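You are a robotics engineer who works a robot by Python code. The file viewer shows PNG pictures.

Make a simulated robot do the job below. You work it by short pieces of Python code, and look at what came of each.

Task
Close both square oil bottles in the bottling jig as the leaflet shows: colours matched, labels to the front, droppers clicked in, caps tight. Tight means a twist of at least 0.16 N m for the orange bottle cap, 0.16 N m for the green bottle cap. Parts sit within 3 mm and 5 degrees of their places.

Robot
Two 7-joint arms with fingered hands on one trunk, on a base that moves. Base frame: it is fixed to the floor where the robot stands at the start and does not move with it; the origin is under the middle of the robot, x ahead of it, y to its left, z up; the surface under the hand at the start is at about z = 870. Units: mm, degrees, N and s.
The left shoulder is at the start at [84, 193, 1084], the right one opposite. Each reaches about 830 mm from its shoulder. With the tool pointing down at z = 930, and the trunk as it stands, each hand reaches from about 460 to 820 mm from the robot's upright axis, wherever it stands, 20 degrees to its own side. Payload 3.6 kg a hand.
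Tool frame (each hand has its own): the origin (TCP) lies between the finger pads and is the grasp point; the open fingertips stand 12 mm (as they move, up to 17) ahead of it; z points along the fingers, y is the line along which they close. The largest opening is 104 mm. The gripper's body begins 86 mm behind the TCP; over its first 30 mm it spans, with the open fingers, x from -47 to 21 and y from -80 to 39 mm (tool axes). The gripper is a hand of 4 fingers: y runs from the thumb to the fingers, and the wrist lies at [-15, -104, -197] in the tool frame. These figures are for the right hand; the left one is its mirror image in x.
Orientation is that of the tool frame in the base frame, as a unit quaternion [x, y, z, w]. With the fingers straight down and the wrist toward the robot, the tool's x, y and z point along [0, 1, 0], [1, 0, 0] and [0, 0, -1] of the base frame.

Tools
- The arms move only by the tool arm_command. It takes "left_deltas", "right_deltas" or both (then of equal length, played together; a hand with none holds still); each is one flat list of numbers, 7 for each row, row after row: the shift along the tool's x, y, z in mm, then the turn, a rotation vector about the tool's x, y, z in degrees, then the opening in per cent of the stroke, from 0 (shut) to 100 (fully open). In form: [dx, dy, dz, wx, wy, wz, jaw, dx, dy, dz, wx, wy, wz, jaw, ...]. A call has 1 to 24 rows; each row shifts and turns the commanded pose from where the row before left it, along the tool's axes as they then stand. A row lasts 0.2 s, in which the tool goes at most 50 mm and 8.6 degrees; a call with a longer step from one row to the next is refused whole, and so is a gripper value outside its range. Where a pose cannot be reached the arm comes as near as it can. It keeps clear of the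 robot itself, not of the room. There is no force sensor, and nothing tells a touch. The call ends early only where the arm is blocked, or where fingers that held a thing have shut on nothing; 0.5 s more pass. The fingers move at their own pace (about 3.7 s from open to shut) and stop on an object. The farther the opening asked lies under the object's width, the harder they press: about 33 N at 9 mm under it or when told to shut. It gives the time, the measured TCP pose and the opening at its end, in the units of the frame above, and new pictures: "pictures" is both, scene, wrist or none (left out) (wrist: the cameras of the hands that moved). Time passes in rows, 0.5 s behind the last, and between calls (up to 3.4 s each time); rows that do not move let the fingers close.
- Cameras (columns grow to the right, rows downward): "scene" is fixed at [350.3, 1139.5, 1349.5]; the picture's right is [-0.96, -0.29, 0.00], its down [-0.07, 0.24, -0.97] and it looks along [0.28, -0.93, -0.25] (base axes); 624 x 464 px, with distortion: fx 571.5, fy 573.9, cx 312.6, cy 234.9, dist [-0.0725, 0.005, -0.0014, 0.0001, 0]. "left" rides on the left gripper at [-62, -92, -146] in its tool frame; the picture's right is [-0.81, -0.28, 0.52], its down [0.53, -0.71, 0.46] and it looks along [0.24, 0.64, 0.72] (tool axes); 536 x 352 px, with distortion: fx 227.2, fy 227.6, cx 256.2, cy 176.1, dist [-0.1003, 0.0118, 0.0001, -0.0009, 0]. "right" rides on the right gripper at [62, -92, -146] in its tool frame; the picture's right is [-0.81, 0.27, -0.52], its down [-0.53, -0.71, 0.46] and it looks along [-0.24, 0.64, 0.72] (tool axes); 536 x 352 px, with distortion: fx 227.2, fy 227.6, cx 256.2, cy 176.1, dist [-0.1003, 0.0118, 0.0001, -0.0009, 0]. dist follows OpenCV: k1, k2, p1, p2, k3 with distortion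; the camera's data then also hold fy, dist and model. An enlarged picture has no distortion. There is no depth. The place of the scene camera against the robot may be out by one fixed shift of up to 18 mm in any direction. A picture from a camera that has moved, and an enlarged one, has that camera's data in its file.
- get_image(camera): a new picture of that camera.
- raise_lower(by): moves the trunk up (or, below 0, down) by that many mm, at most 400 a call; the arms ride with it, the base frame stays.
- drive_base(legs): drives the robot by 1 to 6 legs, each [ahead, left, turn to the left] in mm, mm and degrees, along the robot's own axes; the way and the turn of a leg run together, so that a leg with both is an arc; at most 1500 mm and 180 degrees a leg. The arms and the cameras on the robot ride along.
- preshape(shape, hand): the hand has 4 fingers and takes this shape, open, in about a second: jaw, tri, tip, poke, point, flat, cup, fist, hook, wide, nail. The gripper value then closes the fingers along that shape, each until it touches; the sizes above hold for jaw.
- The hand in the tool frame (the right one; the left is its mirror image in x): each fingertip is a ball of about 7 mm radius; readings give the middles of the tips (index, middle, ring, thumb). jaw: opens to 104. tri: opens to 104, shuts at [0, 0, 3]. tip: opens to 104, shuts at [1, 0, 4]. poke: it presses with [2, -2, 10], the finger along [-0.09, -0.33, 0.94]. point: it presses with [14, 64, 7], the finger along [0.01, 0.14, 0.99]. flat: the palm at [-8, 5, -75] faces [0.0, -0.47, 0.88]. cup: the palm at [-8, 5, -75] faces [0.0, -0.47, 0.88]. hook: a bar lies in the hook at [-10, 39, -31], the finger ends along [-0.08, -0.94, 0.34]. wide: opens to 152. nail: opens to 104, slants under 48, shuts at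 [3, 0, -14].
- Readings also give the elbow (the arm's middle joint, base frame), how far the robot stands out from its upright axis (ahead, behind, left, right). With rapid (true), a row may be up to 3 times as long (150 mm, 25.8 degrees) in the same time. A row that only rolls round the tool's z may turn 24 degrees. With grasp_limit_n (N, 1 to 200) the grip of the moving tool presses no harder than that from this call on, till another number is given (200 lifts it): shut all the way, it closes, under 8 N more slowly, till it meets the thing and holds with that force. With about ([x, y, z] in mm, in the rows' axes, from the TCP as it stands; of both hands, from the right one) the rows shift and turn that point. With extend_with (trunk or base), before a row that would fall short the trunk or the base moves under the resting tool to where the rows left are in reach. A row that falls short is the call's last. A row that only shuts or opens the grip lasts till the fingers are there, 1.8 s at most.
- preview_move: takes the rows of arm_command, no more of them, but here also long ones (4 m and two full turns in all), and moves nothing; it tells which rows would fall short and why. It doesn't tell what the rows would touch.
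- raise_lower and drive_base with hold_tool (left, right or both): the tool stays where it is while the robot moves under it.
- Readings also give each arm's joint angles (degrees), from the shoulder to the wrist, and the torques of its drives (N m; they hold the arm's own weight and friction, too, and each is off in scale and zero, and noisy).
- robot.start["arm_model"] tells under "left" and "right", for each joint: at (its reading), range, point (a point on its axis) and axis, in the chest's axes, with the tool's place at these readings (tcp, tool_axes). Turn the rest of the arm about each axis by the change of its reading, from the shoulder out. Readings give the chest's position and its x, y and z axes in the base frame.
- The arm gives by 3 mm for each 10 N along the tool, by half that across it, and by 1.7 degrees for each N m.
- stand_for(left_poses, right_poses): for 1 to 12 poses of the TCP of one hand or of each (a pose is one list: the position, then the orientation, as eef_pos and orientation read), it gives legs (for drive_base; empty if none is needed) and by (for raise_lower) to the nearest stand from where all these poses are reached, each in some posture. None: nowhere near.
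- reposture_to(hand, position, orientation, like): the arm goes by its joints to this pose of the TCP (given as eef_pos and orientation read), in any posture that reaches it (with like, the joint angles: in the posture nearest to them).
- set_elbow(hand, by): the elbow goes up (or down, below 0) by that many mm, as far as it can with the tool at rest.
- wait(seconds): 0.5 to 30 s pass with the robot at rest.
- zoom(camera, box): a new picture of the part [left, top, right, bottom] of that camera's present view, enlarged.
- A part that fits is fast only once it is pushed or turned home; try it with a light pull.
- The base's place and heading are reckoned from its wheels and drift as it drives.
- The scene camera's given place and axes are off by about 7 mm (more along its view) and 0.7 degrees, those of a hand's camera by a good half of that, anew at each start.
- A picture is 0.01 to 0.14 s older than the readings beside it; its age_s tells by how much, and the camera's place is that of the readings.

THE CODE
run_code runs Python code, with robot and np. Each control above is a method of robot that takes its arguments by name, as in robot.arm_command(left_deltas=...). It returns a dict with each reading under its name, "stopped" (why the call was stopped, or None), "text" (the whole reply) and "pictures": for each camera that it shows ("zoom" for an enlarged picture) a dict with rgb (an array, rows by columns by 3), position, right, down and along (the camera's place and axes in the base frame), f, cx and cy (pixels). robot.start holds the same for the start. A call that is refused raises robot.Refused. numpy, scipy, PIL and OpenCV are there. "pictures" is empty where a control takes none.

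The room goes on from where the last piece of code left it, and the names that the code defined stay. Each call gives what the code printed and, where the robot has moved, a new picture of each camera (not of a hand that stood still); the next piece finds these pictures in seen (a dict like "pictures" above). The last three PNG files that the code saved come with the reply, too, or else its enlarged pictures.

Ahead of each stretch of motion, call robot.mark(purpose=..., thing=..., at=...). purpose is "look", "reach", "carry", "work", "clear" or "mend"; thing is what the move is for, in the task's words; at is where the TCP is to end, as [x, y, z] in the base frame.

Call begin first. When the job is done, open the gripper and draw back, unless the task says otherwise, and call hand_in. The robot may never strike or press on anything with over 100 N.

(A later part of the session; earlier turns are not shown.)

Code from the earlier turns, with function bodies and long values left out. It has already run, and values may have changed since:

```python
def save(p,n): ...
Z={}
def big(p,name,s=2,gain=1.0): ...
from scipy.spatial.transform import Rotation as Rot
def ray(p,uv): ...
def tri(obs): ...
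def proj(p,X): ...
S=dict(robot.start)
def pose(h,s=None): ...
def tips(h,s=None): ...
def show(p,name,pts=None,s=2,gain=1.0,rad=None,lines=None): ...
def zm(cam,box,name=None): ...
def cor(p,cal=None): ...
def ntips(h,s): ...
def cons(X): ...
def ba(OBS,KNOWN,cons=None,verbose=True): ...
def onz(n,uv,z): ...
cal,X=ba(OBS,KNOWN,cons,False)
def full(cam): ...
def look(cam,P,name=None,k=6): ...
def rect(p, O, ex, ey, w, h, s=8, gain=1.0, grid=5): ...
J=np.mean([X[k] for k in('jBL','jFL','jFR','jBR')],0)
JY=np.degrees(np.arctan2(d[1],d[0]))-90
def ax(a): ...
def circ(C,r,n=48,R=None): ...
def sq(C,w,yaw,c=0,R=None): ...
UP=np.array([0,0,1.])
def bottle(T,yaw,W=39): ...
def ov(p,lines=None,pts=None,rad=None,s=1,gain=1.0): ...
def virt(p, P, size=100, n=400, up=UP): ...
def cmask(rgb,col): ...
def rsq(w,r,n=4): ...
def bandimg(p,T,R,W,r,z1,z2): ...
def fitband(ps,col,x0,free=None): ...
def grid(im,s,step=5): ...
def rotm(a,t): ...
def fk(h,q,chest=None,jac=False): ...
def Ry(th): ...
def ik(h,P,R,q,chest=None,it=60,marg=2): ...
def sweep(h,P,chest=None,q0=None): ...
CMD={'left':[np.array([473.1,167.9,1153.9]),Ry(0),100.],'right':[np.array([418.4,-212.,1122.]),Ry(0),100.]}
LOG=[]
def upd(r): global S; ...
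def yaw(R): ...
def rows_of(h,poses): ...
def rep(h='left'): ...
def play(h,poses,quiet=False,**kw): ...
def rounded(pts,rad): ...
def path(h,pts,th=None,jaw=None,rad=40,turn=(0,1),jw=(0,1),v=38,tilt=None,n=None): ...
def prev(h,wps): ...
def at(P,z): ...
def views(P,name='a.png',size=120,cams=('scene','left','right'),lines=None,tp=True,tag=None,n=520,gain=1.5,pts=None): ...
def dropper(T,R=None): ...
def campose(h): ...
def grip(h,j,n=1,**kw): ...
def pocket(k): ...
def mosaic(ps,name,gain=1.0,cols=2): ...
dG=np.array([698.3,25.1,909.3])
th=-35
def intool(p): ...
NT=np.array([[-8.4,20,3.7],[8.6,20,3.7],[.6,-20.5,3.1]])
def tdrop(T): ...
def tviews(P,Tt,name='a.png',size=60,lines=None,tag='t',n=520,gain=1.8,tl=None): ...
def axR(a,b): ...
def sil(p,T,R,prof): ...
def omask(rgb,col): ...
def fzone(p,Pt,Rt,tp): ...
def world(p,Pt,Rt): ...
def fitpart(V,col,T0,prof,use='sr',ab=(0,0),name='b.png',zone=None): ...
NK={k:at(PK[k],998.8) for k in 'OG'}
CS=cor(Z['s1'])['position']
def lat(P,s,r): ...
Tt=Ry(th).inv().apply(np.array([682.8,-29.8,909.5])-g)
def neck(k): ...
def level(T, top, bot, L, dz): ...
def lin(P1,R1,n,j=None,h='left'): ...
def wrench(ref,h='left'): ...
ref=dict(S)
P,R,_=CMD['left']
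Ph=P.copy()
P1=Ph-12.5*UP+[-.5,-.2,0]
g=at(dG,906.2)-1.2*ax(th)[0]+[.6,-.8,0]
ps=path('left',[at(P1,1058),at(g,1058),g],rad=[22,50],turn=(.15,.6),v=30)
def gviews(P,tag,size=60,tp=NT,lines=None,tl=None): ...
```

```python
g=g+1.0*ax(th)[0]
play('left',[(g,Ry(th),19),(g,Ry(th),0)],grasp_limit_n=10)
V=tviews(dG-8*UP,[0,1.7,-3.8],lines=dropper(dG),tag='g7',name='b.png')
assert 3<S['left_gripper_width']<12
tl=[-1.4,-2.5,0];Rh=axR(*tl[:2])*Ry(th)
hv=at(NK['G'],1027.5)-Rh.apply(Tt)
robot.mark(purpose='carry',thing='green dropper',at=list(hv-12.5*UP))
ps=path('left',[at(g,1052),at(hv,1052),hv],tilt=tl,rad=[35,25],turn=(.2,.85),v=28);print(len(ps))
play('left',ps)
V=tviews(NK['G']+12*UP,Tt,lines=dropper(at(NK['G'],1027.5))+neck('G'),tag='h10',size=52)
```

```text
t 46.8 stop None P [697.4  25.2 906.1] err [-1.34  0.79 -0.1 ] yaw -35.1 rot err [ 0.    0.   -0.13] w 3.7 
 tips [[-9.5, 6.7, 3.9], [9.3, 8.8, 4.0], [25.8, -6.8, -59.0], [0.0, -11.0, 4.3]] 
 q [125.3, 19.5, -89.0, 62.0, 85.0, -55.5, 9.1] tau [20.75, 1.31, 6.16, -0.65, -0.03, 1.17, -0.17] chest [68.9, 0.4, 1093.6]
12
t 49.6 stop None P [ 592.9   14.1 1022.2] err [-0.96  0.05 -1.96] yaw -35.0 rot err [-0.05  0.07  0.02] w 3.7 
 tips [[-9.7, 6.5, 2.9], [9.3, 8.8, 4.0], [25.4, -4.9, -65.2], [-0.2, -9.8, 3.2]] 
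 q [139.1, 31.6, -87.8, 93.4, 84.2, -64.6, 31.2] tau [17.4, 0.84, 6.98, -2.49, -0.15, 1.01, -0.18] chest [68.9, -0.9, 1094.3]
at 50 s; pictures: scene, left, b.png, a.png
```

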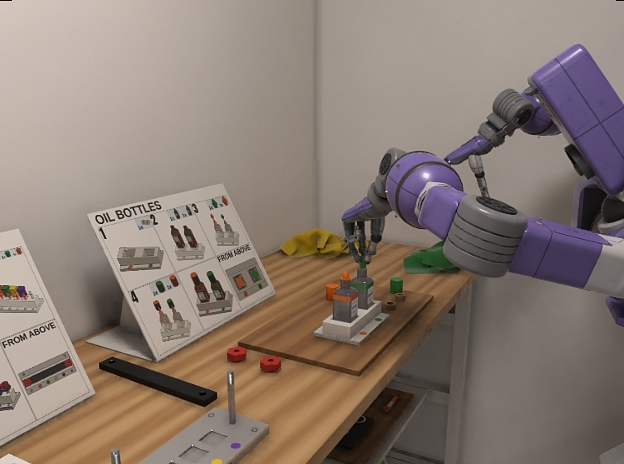

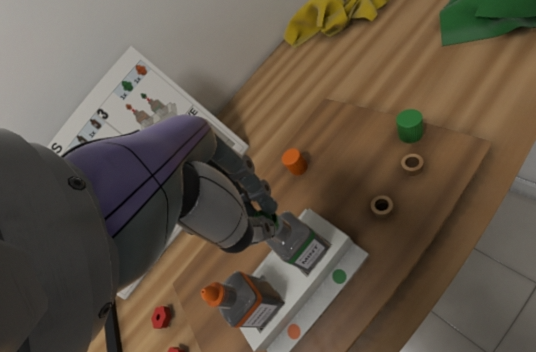

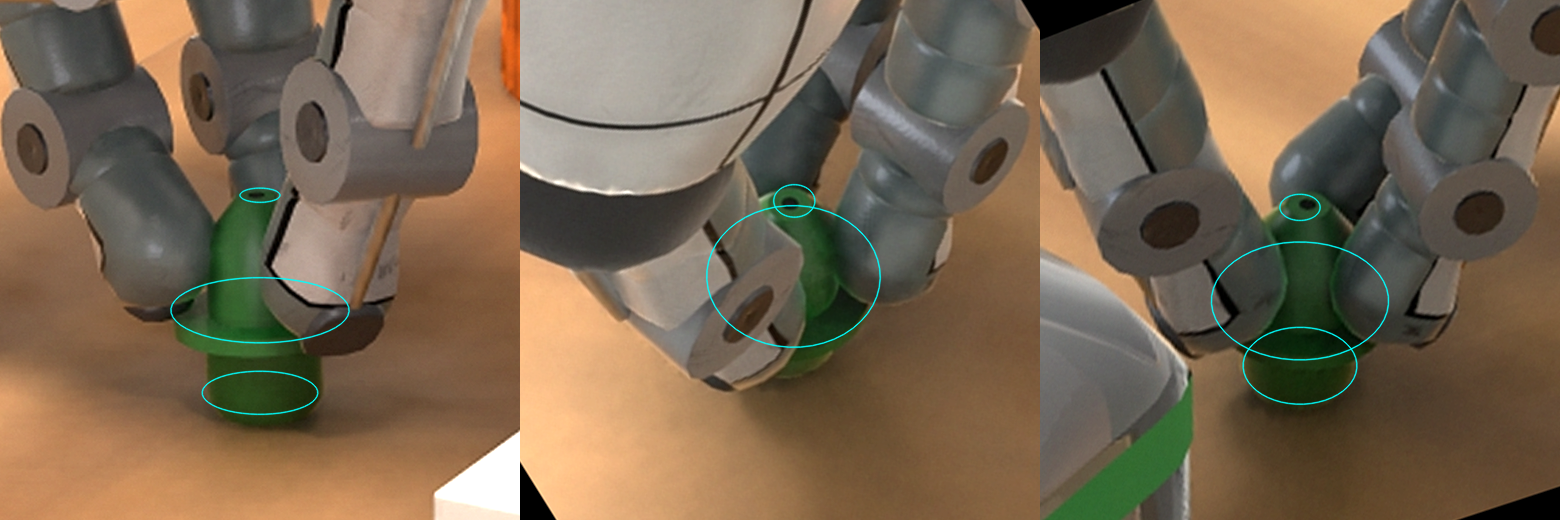

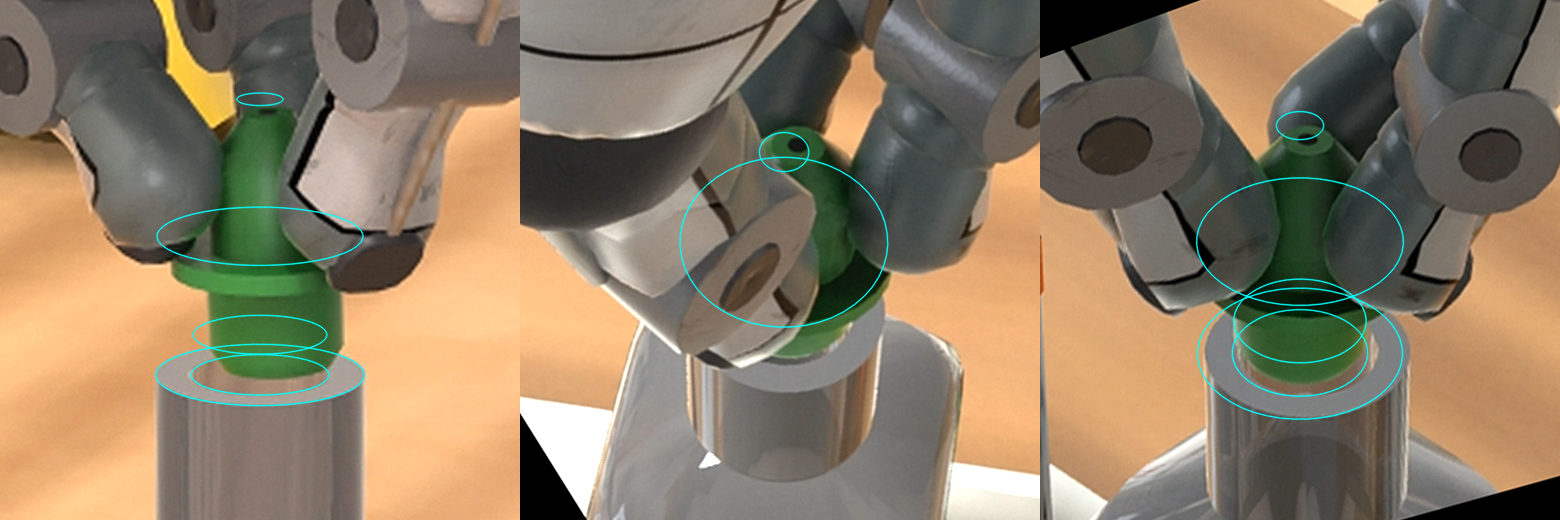

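```python
ref=dict(S)
Ph,R=level(at(NK['G'],1026.3),(.85,0),(1.65,0),24,0)
robot.mark(purpose='work',thing='green dropper',at=list(Ph-11.5*UP))
ps=lin(Ph,R,2)+[(Ph-d*UP,R,0) for d in(1.5,4,7,10,13,16,18.5,20)]
play('left',ps);wrench(ref)
V=tviews(NK['G']+6*UP,Tt,lines=dropper(at(NK['G'],1015))[:1]+neck('G')[:1],tag='h11',size=52)
```

```text
turn [ 1.12 -1.71  0.  ] top off [-0.76 -0.5   0.  ] bot off [-1.48 -0.97  0.  ]
t 51.8 stop None P [ 593.7   13.5 1010.1] err [-0.98 -1.09  5.94] yaw -35.0 rot err [-0.37 -0.26  0.11] w 5.0 
 tips [[-9.7, 6.5, 2.9], [9.4, 7.7, 3.1], [25.4, -4.9, -65.2], [-0.2, -9.8, 3.2]] 
 q [138.0, 32.1, -88.6, 95.7, 80.1, -63.2, 33.2] tau [9.93, 0.54, 2.5, -0.75, 0.2, -0.46, -0.17] chest [67.5, -0.3, 1093.9]
force by hand [  0.01   0.18 -12.32] dtau [-7.47 -0.3  -4.48  1.74  0.35 -1.47  0.01]
at 52 s; pictures: scene, left, a.png
```

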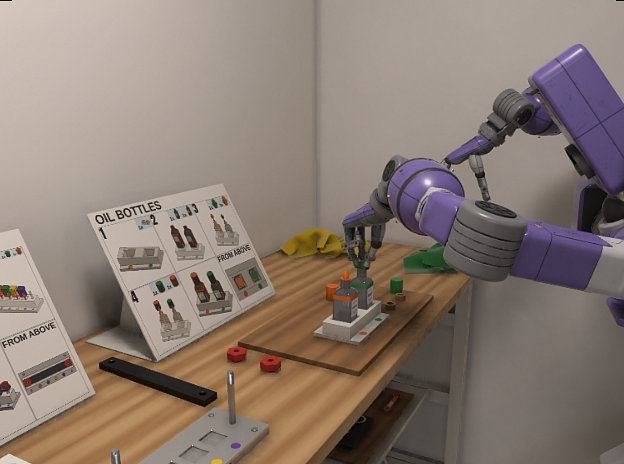

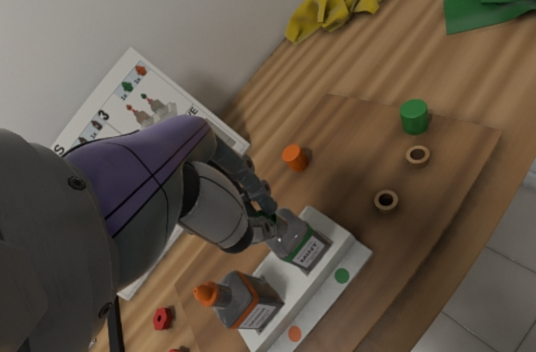

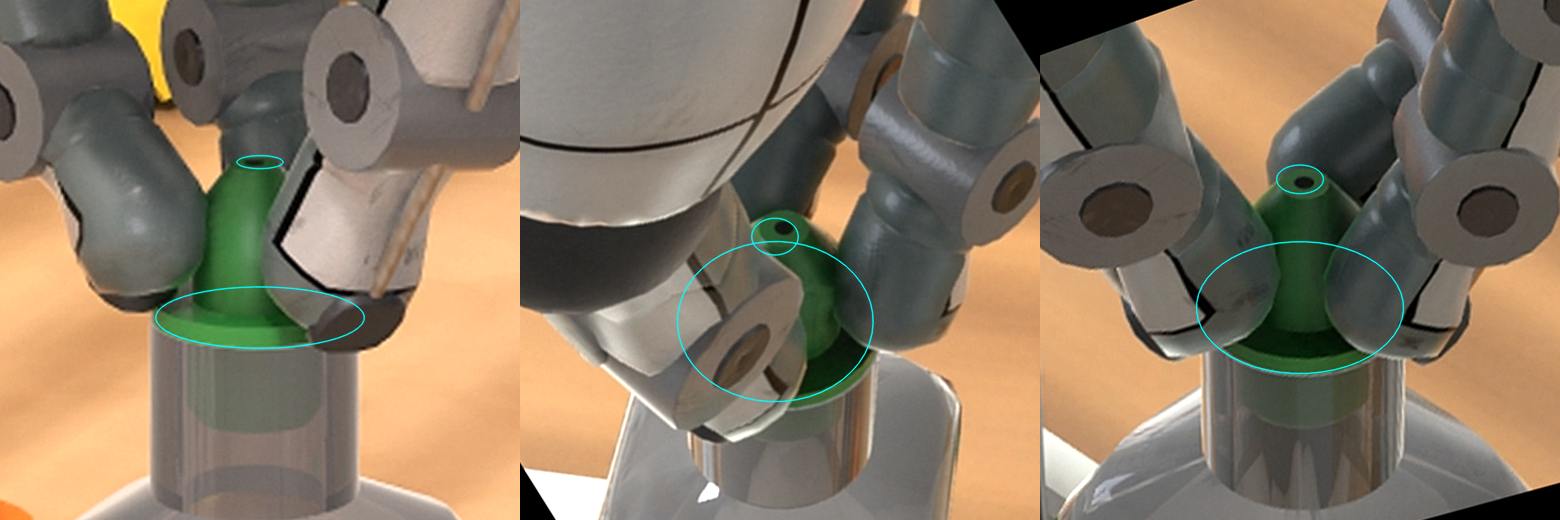

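```python
play('left',lin(Ph-6.5*UP+[-.8,0,0],R,3));wrench(ref)
V=tviews(NK['G']+0*UP,Tt,lines=dropper(at(NK['G'],1015))[:1]+neck('G')[:1]+[sq(NK['G']-36.8*UP,39.3,JY,3)],tag='h12',size=90)
for k in 'OG':
    print(k,*sweep('left',at(NK[k],1012)))
cO=np.array([687.7,-92.5,916.6]);cG=np.array([553.2,-184.5,916.7])
for P in(cO,cG):print(*sweep('left',at(P,910)))
```

```text
t 52.8 stop None P [ 594.8   14.7 1014.9] err [ 0.92  0.11 -2.76] yaw -35.0 rot err [-0.06  0.15  0.12] w 4.1 
 tips [[-9.7, 6.5, 2.9], [8.7, 8.4, 4.8], [25.4, -4.9, -65.2], [0.1, -9.4, 1.7]] 
 q [138.5, 31.8, -88.1, 95.3, 81.0, -64.3, 32.6] tau [19.18, 0.5, 7.78, -2.75, -0.25, 1.27, -0.2] chest [67.4, -0.2, 1094.2]
force by hand [-0.03  0.07  2.49] dtau [ 1.78 -0.34  0.8  -0.26 -0.1   0.26 -0.02]
O [(-115, array([ 133.,   11.,  -76.,   26.,  119., -108.,  -89.])), (105, array([ 150.,   -9., -138.,   35.,  120., -113.,  131.]))] [137.  34. -86.  95.  70. -83.  61.]
G [(-120, array([ 132.,    3.,  -74.,   27.,  118., -106.,  -86.])), (95, array([ 150.,  -18., -134.,   32.,  119., -113.,  128.]))] [139.  23. -87.  93.  70. -85.  70.]
[(-65, array([123., -11., -70.,  16.,  95., -67., -43.])), (25, array([127., -17., -92.,  31.,  58., -81.,  76.]))] [127.  -4. -92.  50.  62. -70.  60.]
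[(-115, array([123., -20., -73.,  20., 109., -86., -76.])), (25, array([132., -19., -96.,  60.,  65., -95., 103.]))] [131.  -9. -95.  74.  62. -83.  87.]
at 53 s; pictures: scene, left, a.png
```

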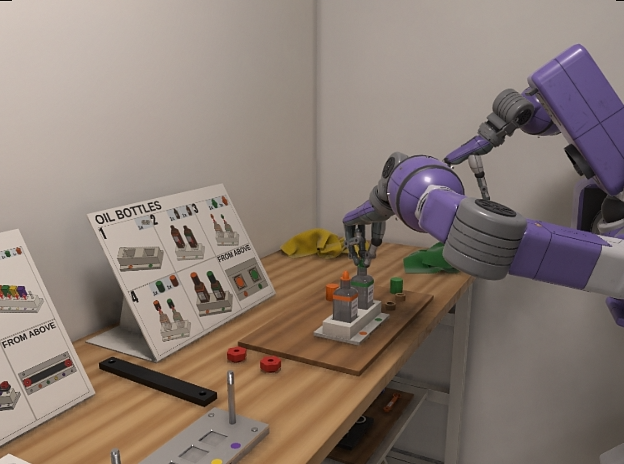

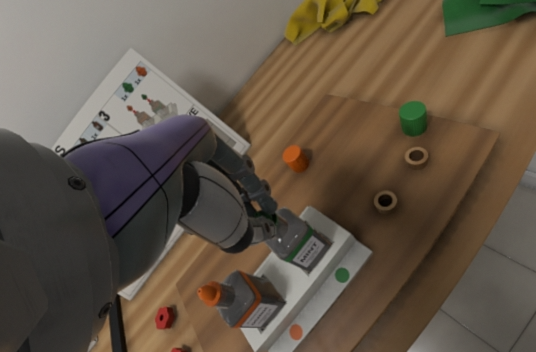

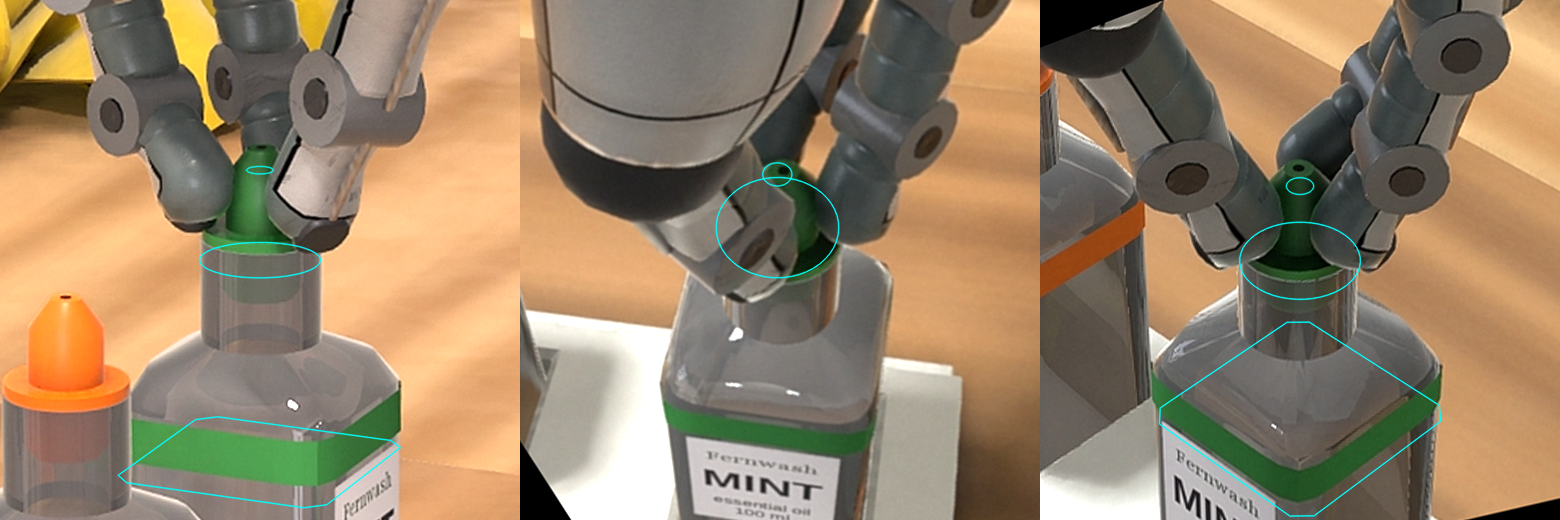

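```python
P1=Ph-13*UP+[-.5,0,0]
play('left',lin(P1,R,2),quiet=True)
robot.mark(purpose='clear',thing='green dropper',at=list(P1))
grip('left',24,quiet=True)
th=-25
g=at(cO,909)-1.2*ax(th)[0]+[1.2,-1.2,0]
robot.mark(purpose='reach',thing='orange bottle cap',at=list(g))
ps=path('left',[at(P1,1058),at(g,1058),g],th=th,jaw=45,rad=[22,55],turn=(.15,.6),jw=(0,.4),v=30);print(len(ps))
play('left',ps)
def cap(T,R=None):
    T=np.array(T,float);return [circ(T-1*UP,15),circ(T-33.3*UP,15)]
def tcap(T):
    T=np.array(T,float);return [circ(T+1*UP,15),circ(T+33.3*UP,15)]
NT2=np.array([[-8.4,30.3,3.7],[8.6,30.3,3.7],[.6,-31,3.1]])
V=gviews(cO-12*UP,'g8',size=85,tp=NT2,lines=cap(cO),tl=tcap([0,1.2,-8.3]))
```

```text
13
t 58.1 stop None P [687.5 -91.7 907.7] err [-0.31  1.49 -1.3 ] yaw -24.9 rot err [ 0.06 -0.1   0.09] w 45.5 
 tips [[-8.8, 31.8, 4.1], [9.4, 31.1, 3.6], [25.2, -6.7, -55.7], [-0.1, -31.2, 3.2]] 
 q [127.7, 1.5, -94.1, 52.9, 77.0, -56.7, 32.0] tau [20.74, 1.77, 5.35, -1.05, -0.21, 1.1, -0.11] chest [67.3, -0.2, 1094.3]
at 58 s; pictures: scene, left, a.png
```

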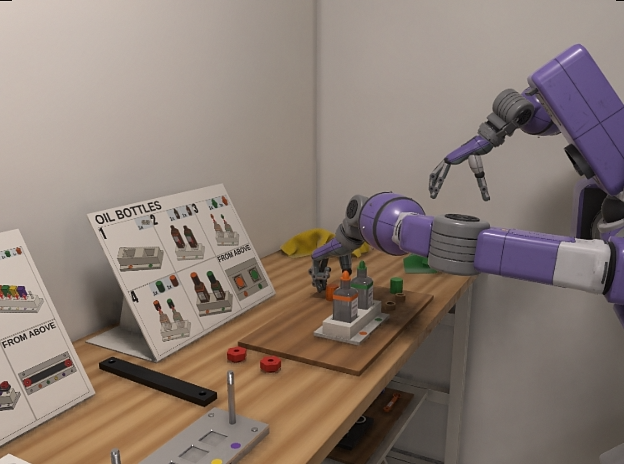

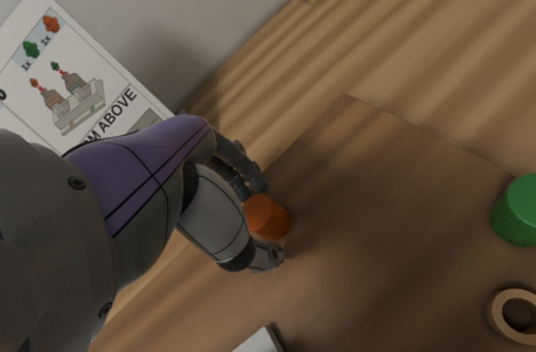

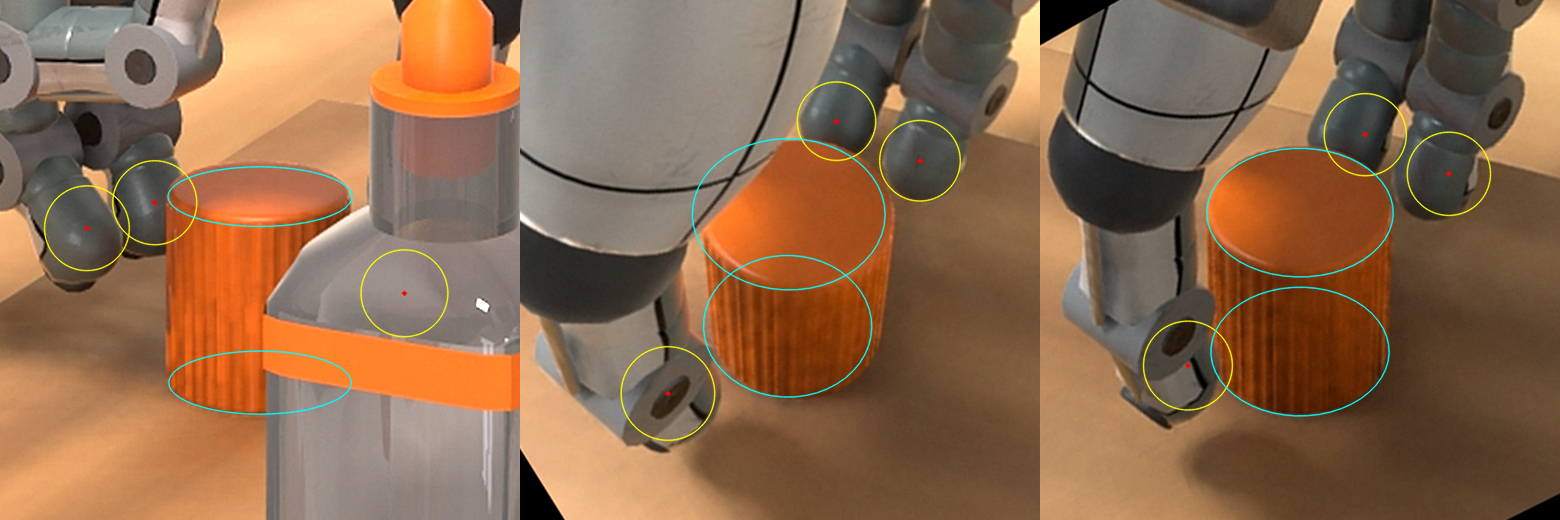

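```python
g=g+[-.4,-1.1,0]
play('left',[(g,Ry(th),40),(g,Ry(th),5)],grasp_limit_n=18)
V=tviews(cO-14*UP,None,size=65,lines=cap(cO),tl=tcap([0,1.2,-8.3]),tag='g9')
ims=[]
for k in 'OG':
    for c in('scene','right'):
        p=look(c,NK[k],c[0]+'nk'+k,8);ims.append(ov(virt(p,NK[k]+3*UP,40,400),[circ(NK[k],10.45),circ(NK[k]+16.2*UP,2.3)],gain=1.7))
mosaic(ims,'b.png',cols=4)
print(Z['rnkO']['position']-Z['r1']['position'],(Z['rnkO']['along']-Z['r1']['along'])*450,S['right_eef_pos'])
```

```text
t 59.6 stop None P [687.7 -93.9 907.1] err [ 0.29  0.39 -1.9 ] yaw -24.9 rot err [0.1  0.06 0.09] w 19.7 
 tips [[-10.1, 17.1, 4.1], [9.8, 16.6, 4.0], [25.0, -7.0, -60.8], [-0.8, -17.2, 2.8]] 
 q [127.7, 1.3, -94.0, 52.7, 77.0, -56.8, 32.0] tau [21.05, 1.36, 5.37, -1.34, -0.18, 1.1, -0.17] chest [67.4, -0.2, 1094.3]
[ 1.4 -0.1 -1.1] [ 0.18  0.59 -0.04] [419.0, -211.8, 1121.2]
at 60 s; pictures: scene, left, a.png, b.png
```

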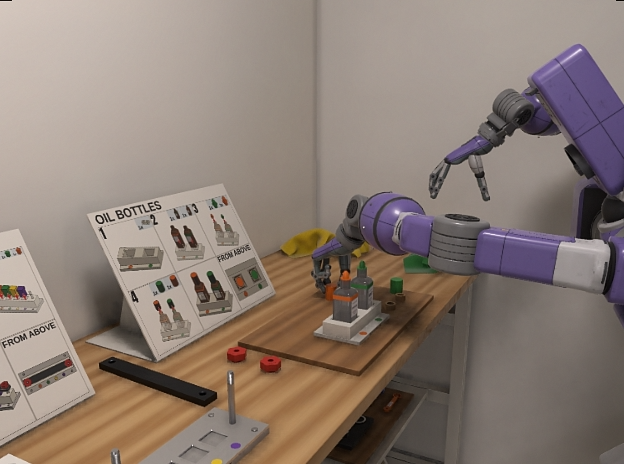

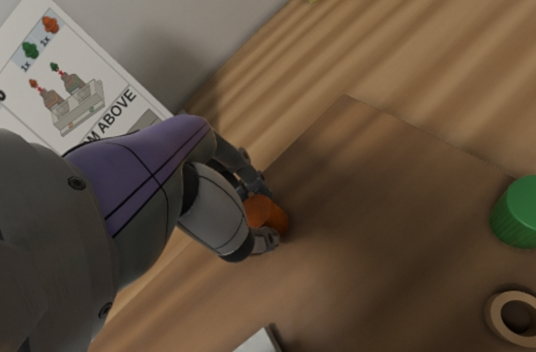

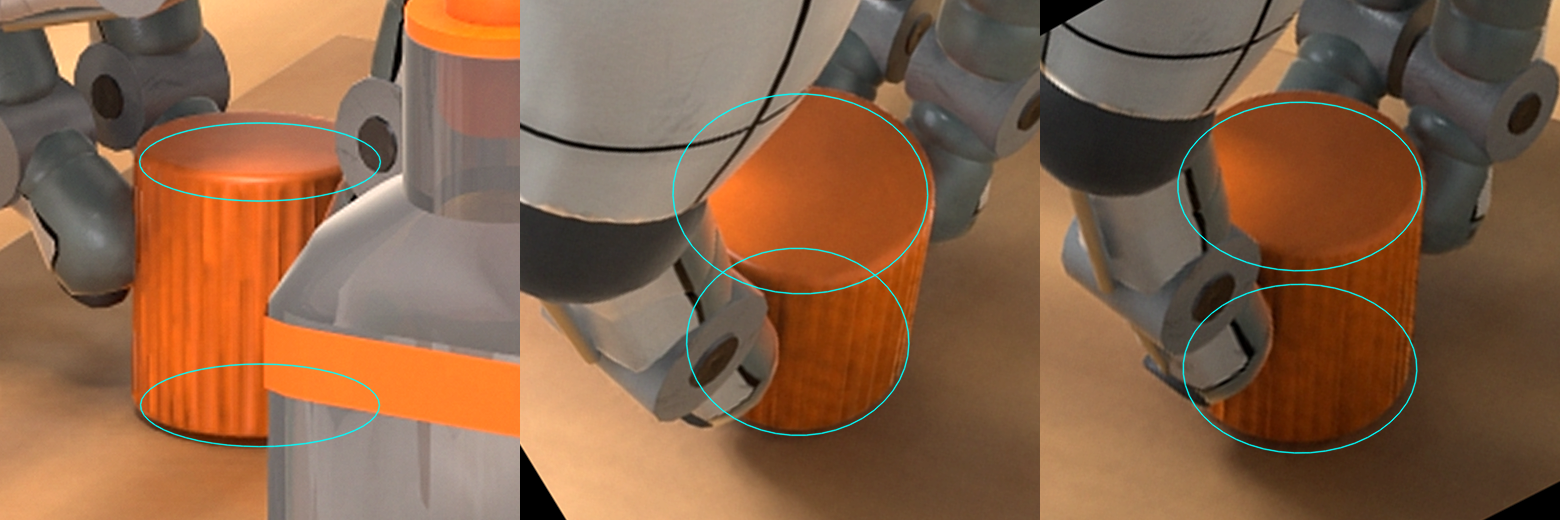

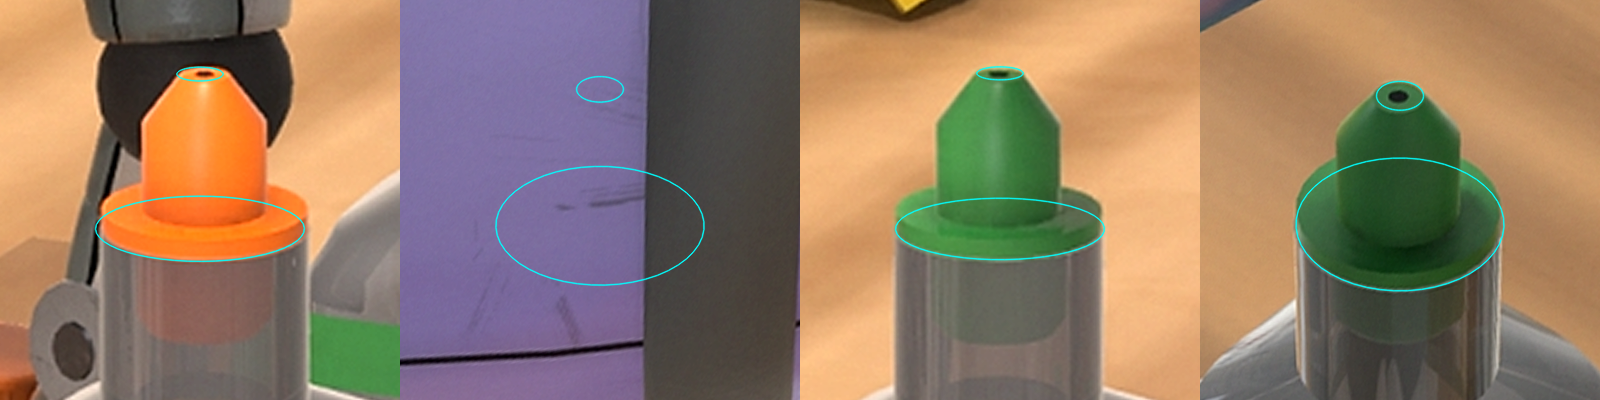

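```python
NK['O']=NK['O']+lat(NK['O'],.45,0)
th=85
Tc=np.array([-.3,1.5,-9.5])
hv=at(NK['O'],1038.5)-Ry(th).apply(Tc)
prev('left',[(at(g,1070),-25),(at(hv,1070),85),(hv,85),(hv-18*UP,85),(hv-18*UP,0),(hv-18*UP,-80)])
robot.mark(purpose='carry',thing='orange bottle cap',at=list(hv-15*UP))
ps=path('left',[at(g,1072),at(hv,1072),hv],th=th,rad=[50,22],turn=(.25,.88),v=30);print(len(ps))
play('left',ps)
V=tviews(NK['O']+16*UP,None,size=65,lines=cap(at(NK['O'],1038.5))+neck('O')[:1],tl=tcap(Tc),tag='h13')
```

```text
every row is in reach
left fingertips at the last pose, as now bent (base frame): [[603.0, 73.0, 1006.0], [622.0, 76.0, 1006.0], [633.0, 103.0, 1071.0], [606.0, 109.0, 1007.0]]
21
t 64.3 stop None P [ 609.8   90.5 1028.1] err [ 0.23 -0.5  -0.9 ] yaw 85.0 rot err [ 0.11 -0.   -0.04] w 18.4 
 tips [[-10.1, 17.1, 4.1], [7.8, 16.7, 4.2], [26.3, -3.6, -66.2], [0.0, -19.1, 3.3]] 
 q [150.5, 2.5, -114.2, 55.1, 95.5, -112.1, 125.8] tau [18.97, 3.42, 4.03, -4.12, -0.39, -0.09, -0.15] chest [67.1, -0.4, 1095.6]
at 64 s; pictures: scene, left, a.png
```

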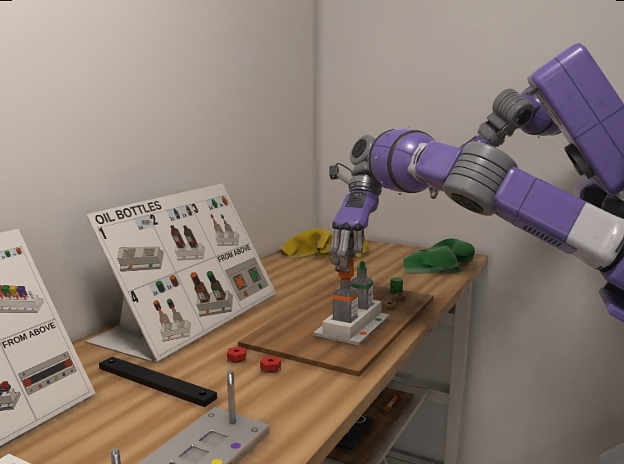

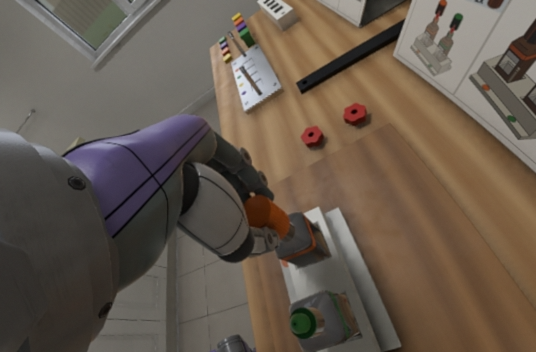

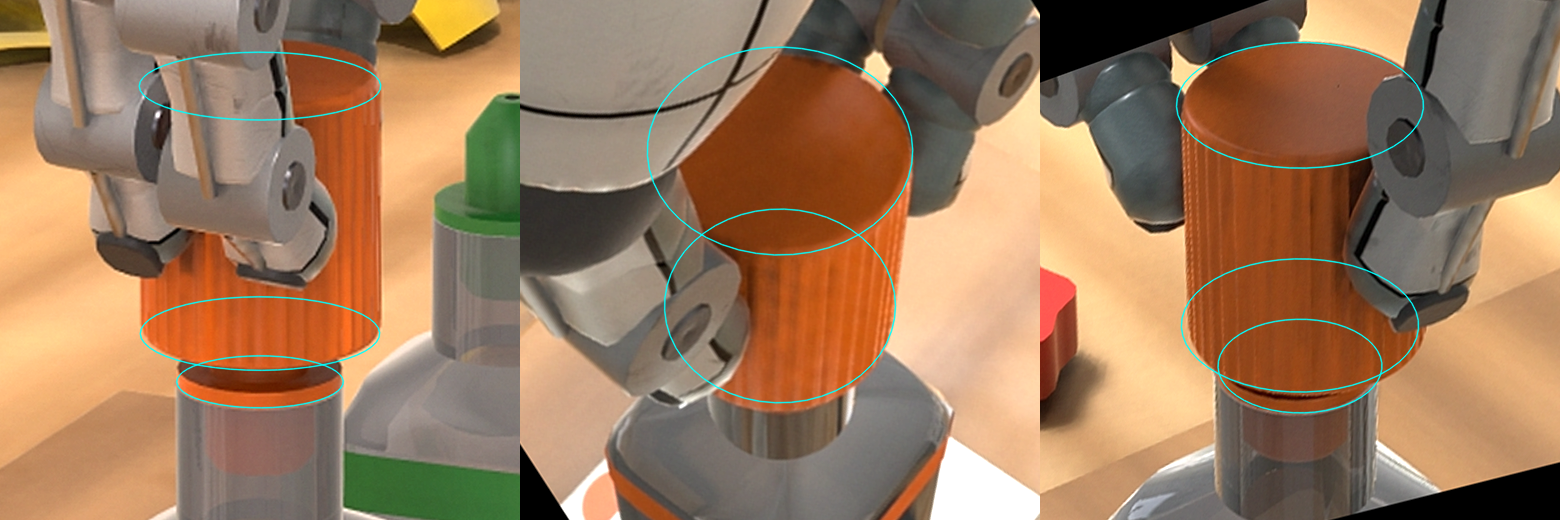

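```python
NK['O']=NK['O']+lat(NK['O'],0,-.5)
ref=dict(S);R=Ry(th);Ph=hv-lat(NK['O'],.1,1.25)
play('left',[(Ph-d*UP,R,5) for d in(1,3.5,6.5,10,13,15)]);wrench(ref)
V=tviews(NK['O']+5*UP,None,size=65,lines=cap(at(NK['O'],1023.7)),tl=tcap(Tc),tag='h14')
```

```text
t 65.7 stop None P [ 608.4   92.4 1014. ] err [-0.91 -0.05  0.  ] yaw 85.0 rot err [ 0.11 -0.12 -0.04] w 18.2 
 tips [[-10.1, 17.1, 4.1], [7.8, 16.7, 4.2], [26.3, -3.6, -66.2], [-1.0, -18.2, 2.5]] 
 q [149.4, 3.6, -114.1, 57.6, 94.9, -111.1, 127.8] tau [17.05, 2.17, 3.73, -4.12, -0.13, -0.14, -0.23] chest [67.0, -0.4, 1095.7]
force by hand [-0.87  0.08 -2.55] dtau [-1.92 -1.25 -0.3   0.    0.26 -0.05 -0.08]
at 66 s; pictures: scene, left, a.png
```

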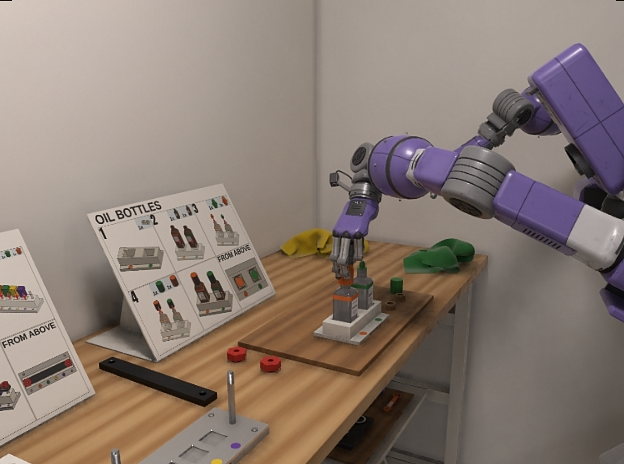

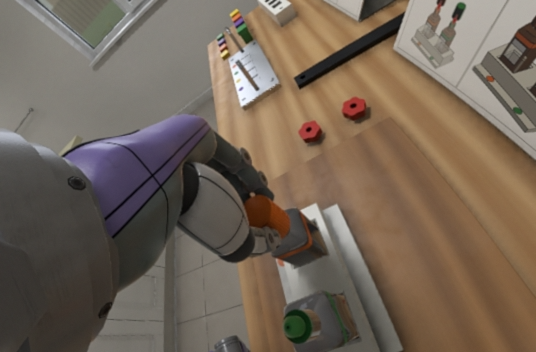

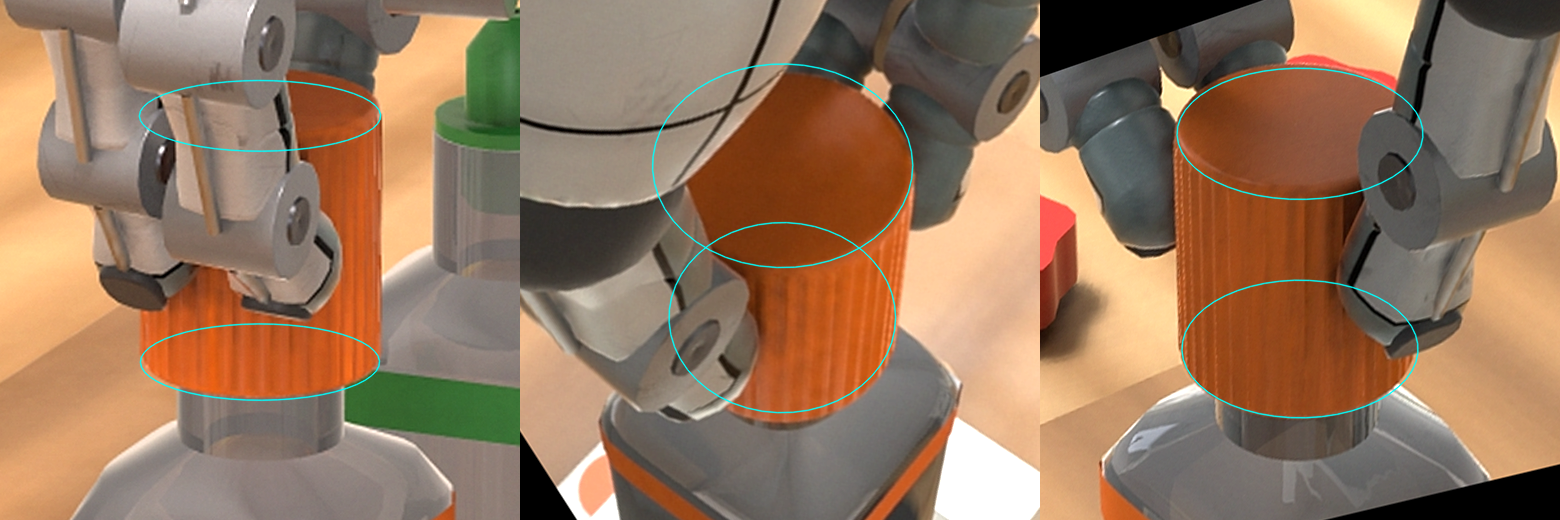

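```python
play('left',[(Ph-d*UP,R,5) for d in(17,18.5)]);wrench(ref)
V=tviews(NK['O']+5*UP,None,size=65,lines=cap(at(NK['O'],1023.7)),tl=tcap(Tc),tag='h15')
```

```text
t 66.1 stop None P [ 608.4   92.5 1013.5] err [-0.91  0.05  3.  ] yaw 85.0 rot err [ 0.1  -0.23 -0.04] w 18.2 
 tips [[-10.1, 17.1, 4.1], [7.8, 16.7, 4.2], [26.3, -3.6, -66.2], [-1.0, -18.2, 2.5]] 
 q [149.4, 3.6, -114.1, 57.7, 94.8, -111.0, 128.0] tau [14.19, 2.97, 3.3, -2.71, 0.11, 0.3, -0.18] chest [66.7, -0.5, 1095.7]
force by hand [ 0.48  0.45 -8.13] dtau [-4.78 -0.45 -0.73  1.41  0.5   0.39 -0.03]
at 66 s; pictures: scene, a.png
```

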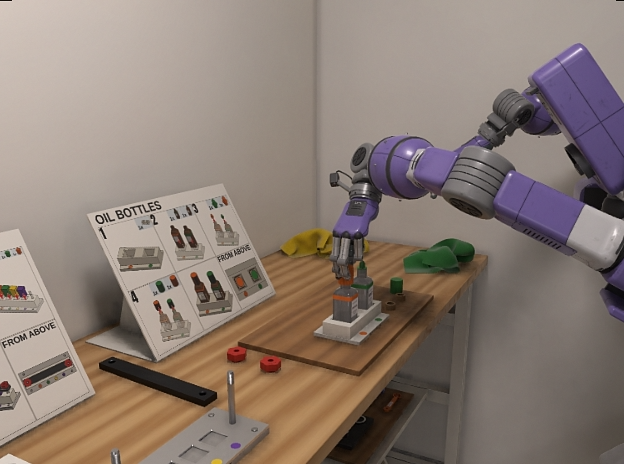

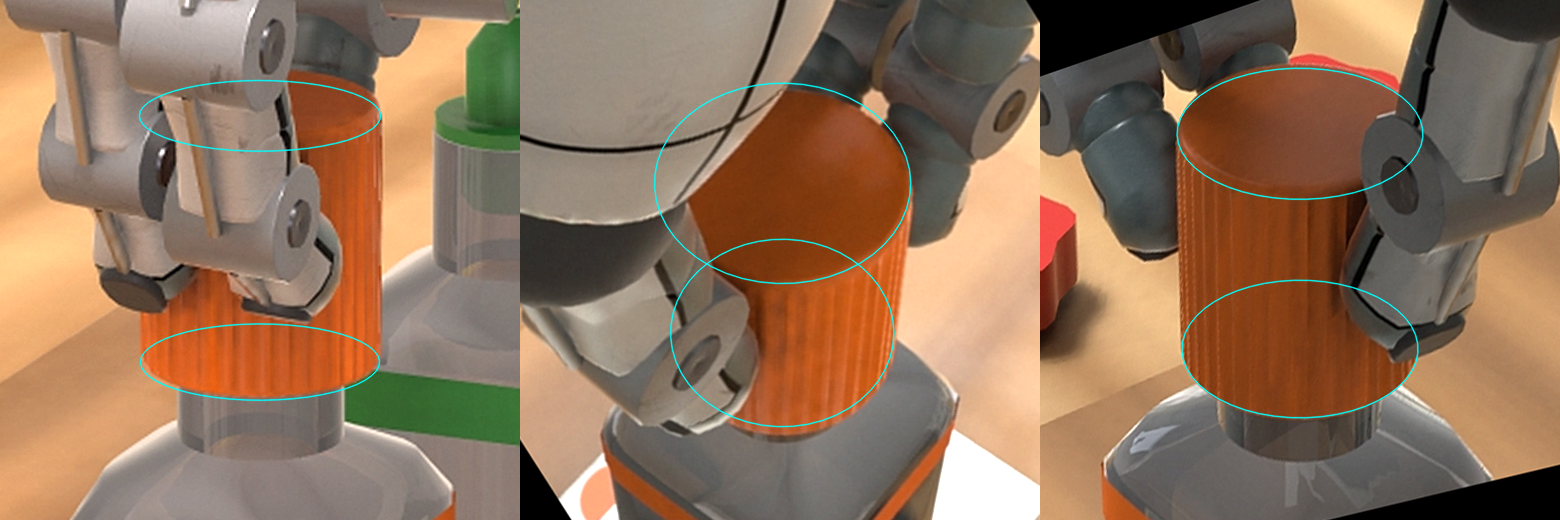

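```python
def roll(deg,about=(0,.8,0),step=15,jaw=None,pre=None,post=None,quiet=False,**kw):
    # deg>0 is clockwise seen from above (about the tool's z)
    P,R,j=CMD['left'];jaw=j if jaw is None else jaw
    N=int(np.ceil(abs(deg)/step))+1;w=np.ones(N)
    if N>2: w[[0,-1]]=.5
    w=w/w.sum()*deg;rows=[]
    if pre is not None: rows+=[0,0,0,0,0,0,pre]
    for a in w: rows+=[0,0,0,0,0,float(a),jaw]
    if post is not None: rows+=[0,0,0,0,0,0,post];jaw=post
    r=robot.arm_command(left_deltas=rows,about=list(about),**kw);upd(r)
    R1=R*Rot.from_euler('z',deg,degrees=True);CMD['left']=[P+R.apply(about)-R1.apply(about),R1,jaw]
    if r['stopped']: print('STOPPED',r['text']);raise RuntimeError('stopped')
    if not quiet: rep()
def jigl(): return [np.array([X[k] for k in('jBL','jFL','jFR','jBR','jBL')])]
def twist():
    q=S['left_joint angles'];_,_,Jm,_=fk('left',q,None,True);print('tau',S['left_joint torques'],'Jz',Jm[5])
def cview(k,z,tag):
    V=tviews(NK[k]+0*UP,None,size=75,lines=cap(at(NK[k],z)),tl=[],tag=tag)
    ims=[ov(virt(look(c,J,c[0]+'j'+tag,4.5 if c=='scene' else 2.6),J+15*UP,190,600),jigl(),gain=1.2) for c in('scene','right')]
    mosaic(ims,'b.png');return V
robot.mark(purpose='work',thing='orange bottle cap',at=list(CMD['left'][0]))
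roll(160)
V=cview('O',1023.7,'w1')
```

```text
t 69.0 stop None P [ 609.1   93.4 1013.4] err [-0.08 -0.62  2.9 ] yaw -74.6 rot err [-0.44 -0.17  0.4 ] w 18.3 
 tips [[-10.1, 17.1, 4.1], [7.8, 16.7, 4.2], [26.3, -3.6, -66.2], [-1.0, -18.2, 2.5]] 
 q [134.6, 34.0, -85.0, 69.6, 117.8, -73.8, -38.6] tau [15.94, -0.09, 4.37, -0.94, 0.03, -0.28, -0.2] chest [67.4, -0.1, 1095.0]
at 69 s; pictures: scene, left, a.png, b.png
```

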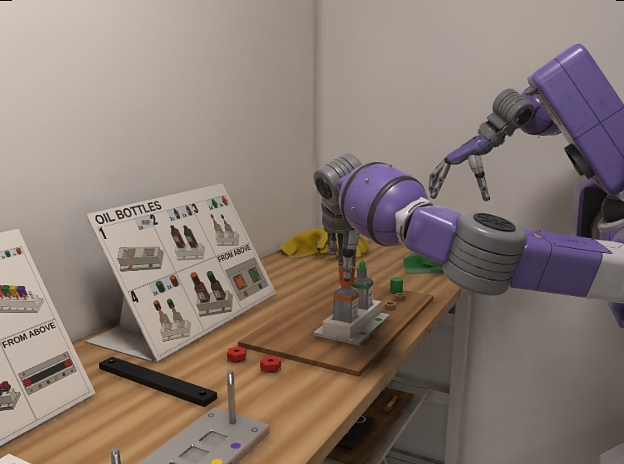

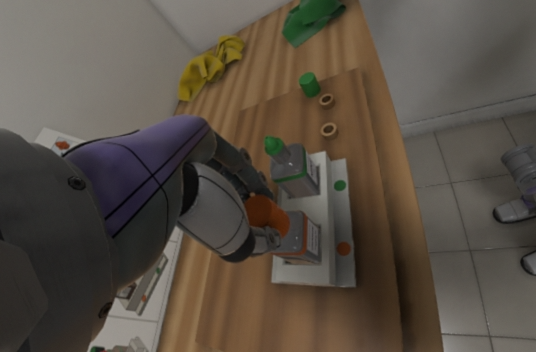

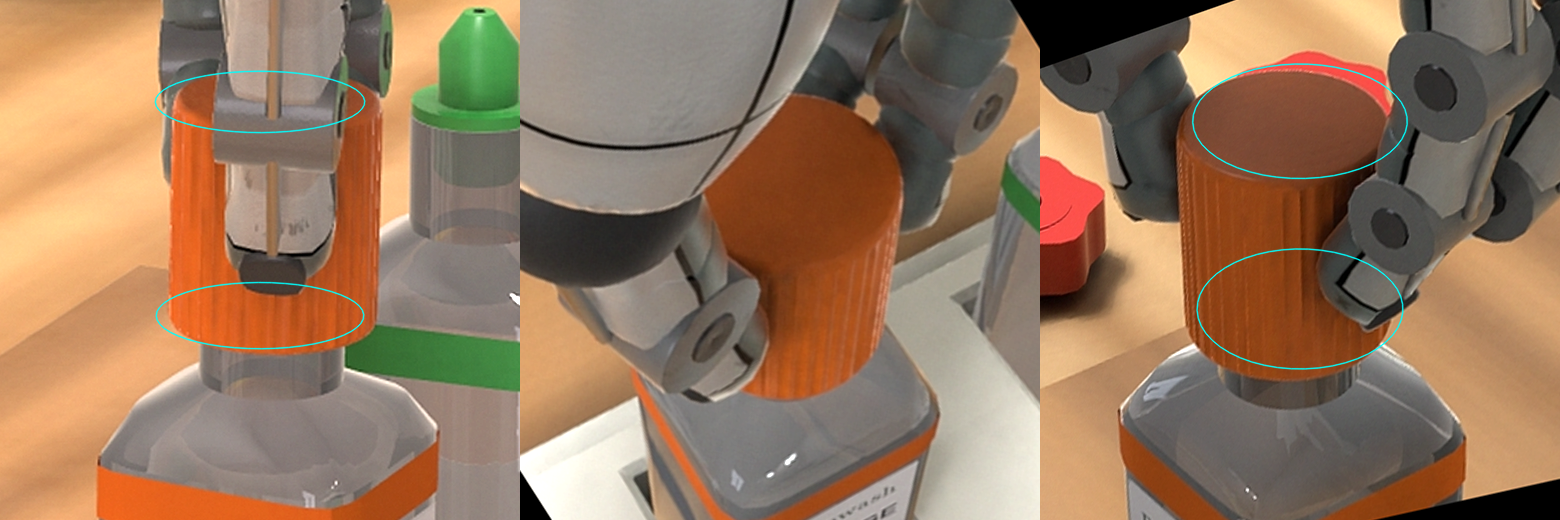

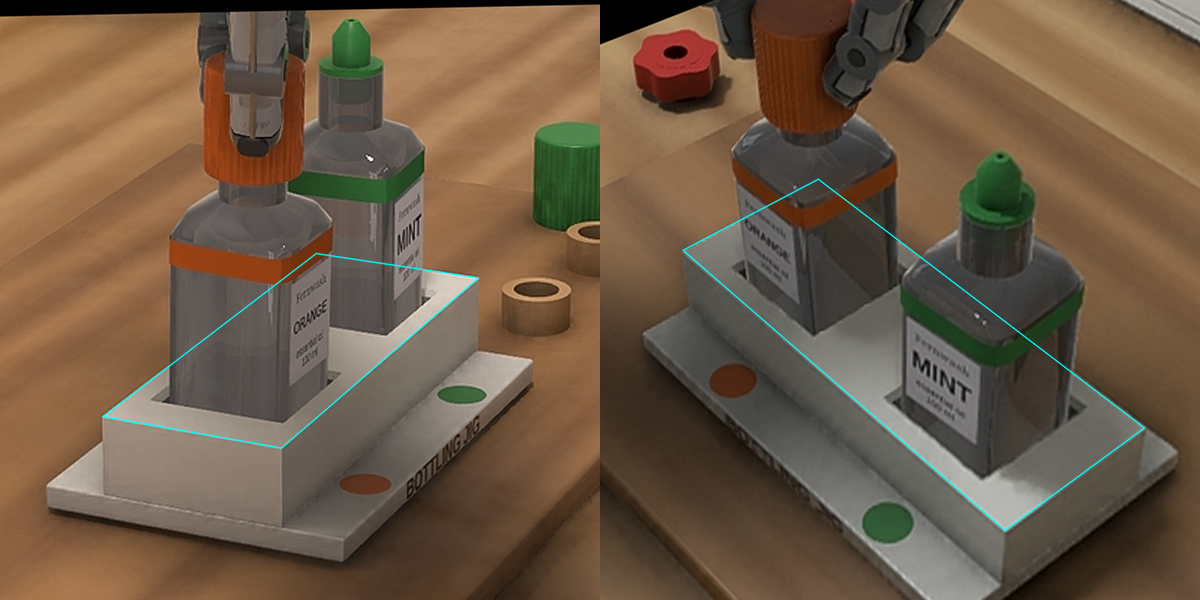

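```python
def roll(deg,about=(0,.8,0),step=15,jaw=None,pre=None,post=None,shift=(0,0,0),quiet=False,**kw):
    P,R,j=CMD['left'];jaw=(j if pre is None else pre) if jaw is None else jaw
    N=int(np.ceil(abs(deg)/step))+1;w=np.ones(N)
    if N>2: w[[0,-1]]=min(.5,8/step)
    w=w/w.sum()*deg;rows=[];shift=np.array(shift,float)
    if pre is not None: rows+=[0,0,0,0,0,0,pre]
    for i,a in enumerate(w): rows+=[*[float(v) for v in (R.inv().apply(shift) if i==0 else np.zeros(3))],0,0,float(a),jaw]
    if post is not None: rows+=[0,0,0,0,0,0,post];jaw=post
    r=robot.arm_command(left_deltas=rows,about=list(about),**kw);upd(r)
    R1=R*Rot.from_euler('z',deg,degrees=True);CMD['left']=[P+shift+R.apply(about)-R1.apply(about),R1,jaw]
    if r['stopped']: print('STOPPED',r['text']);raise RuntimeError('stopped')
    if not quiet: rep()
roll(-160,step=20,pre=40,shift=(0,0,2))
V=tviews(NK['O']+0*UP,None,size=75,lines=cap(at(NK['O'],1022.7)),tl=tcap([0,1,-10.5]),tag='w2',name='c.png')
roll(100,pre=5,shift=(.3,0,-2))
V=cview('O',1022.0,'w3')
```

```text
t 72.5 stop None P [ 608.6   93.4 1010.5] err [-0.71  0.95 -2.  ] yaw 85.1 rot err [ 0.11 -0.12  0.07] w 42.5 
 tips [[-8.9, 27.4, 4.0], [8.5, 27.5, 4.7], [24.5, -7.2, -55.8], [-0.1, -28.7, 3.1]] 
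 q [148.2, 4.0, -111.9, 57.5, 92.9, -112.4, 127.9] tau [18.91, 2.06, 4.2, -4.26, -0.29, -0.35, -0.19] chest [67.5, -0.0, 1095.2]
t 75.3 stop None P [ 610.1   93.5 1009.5] err [ 1.19  0.04 -1.  ] yaw -15.1 rot err [-0.02 -0.16 -0.11] w 21.6 
 tips [[-9.4, 18.4, 4.3], [8.8, 16.2, 3.4], [24.8, -4.2, -64.8], [-1.1, -18.2, 2.8]] 
 q [149.6, 37.0, -104.1, 95.2, 84.5, -63.0, 46.8] tau [15.02, -0.57, 6.21, -2.54, 0.07, 0.84, -0.14] chest [67.5, 0.1, 1095.2]
at 75 s; pictures: scene, left, c.png, a.png, b.png
```

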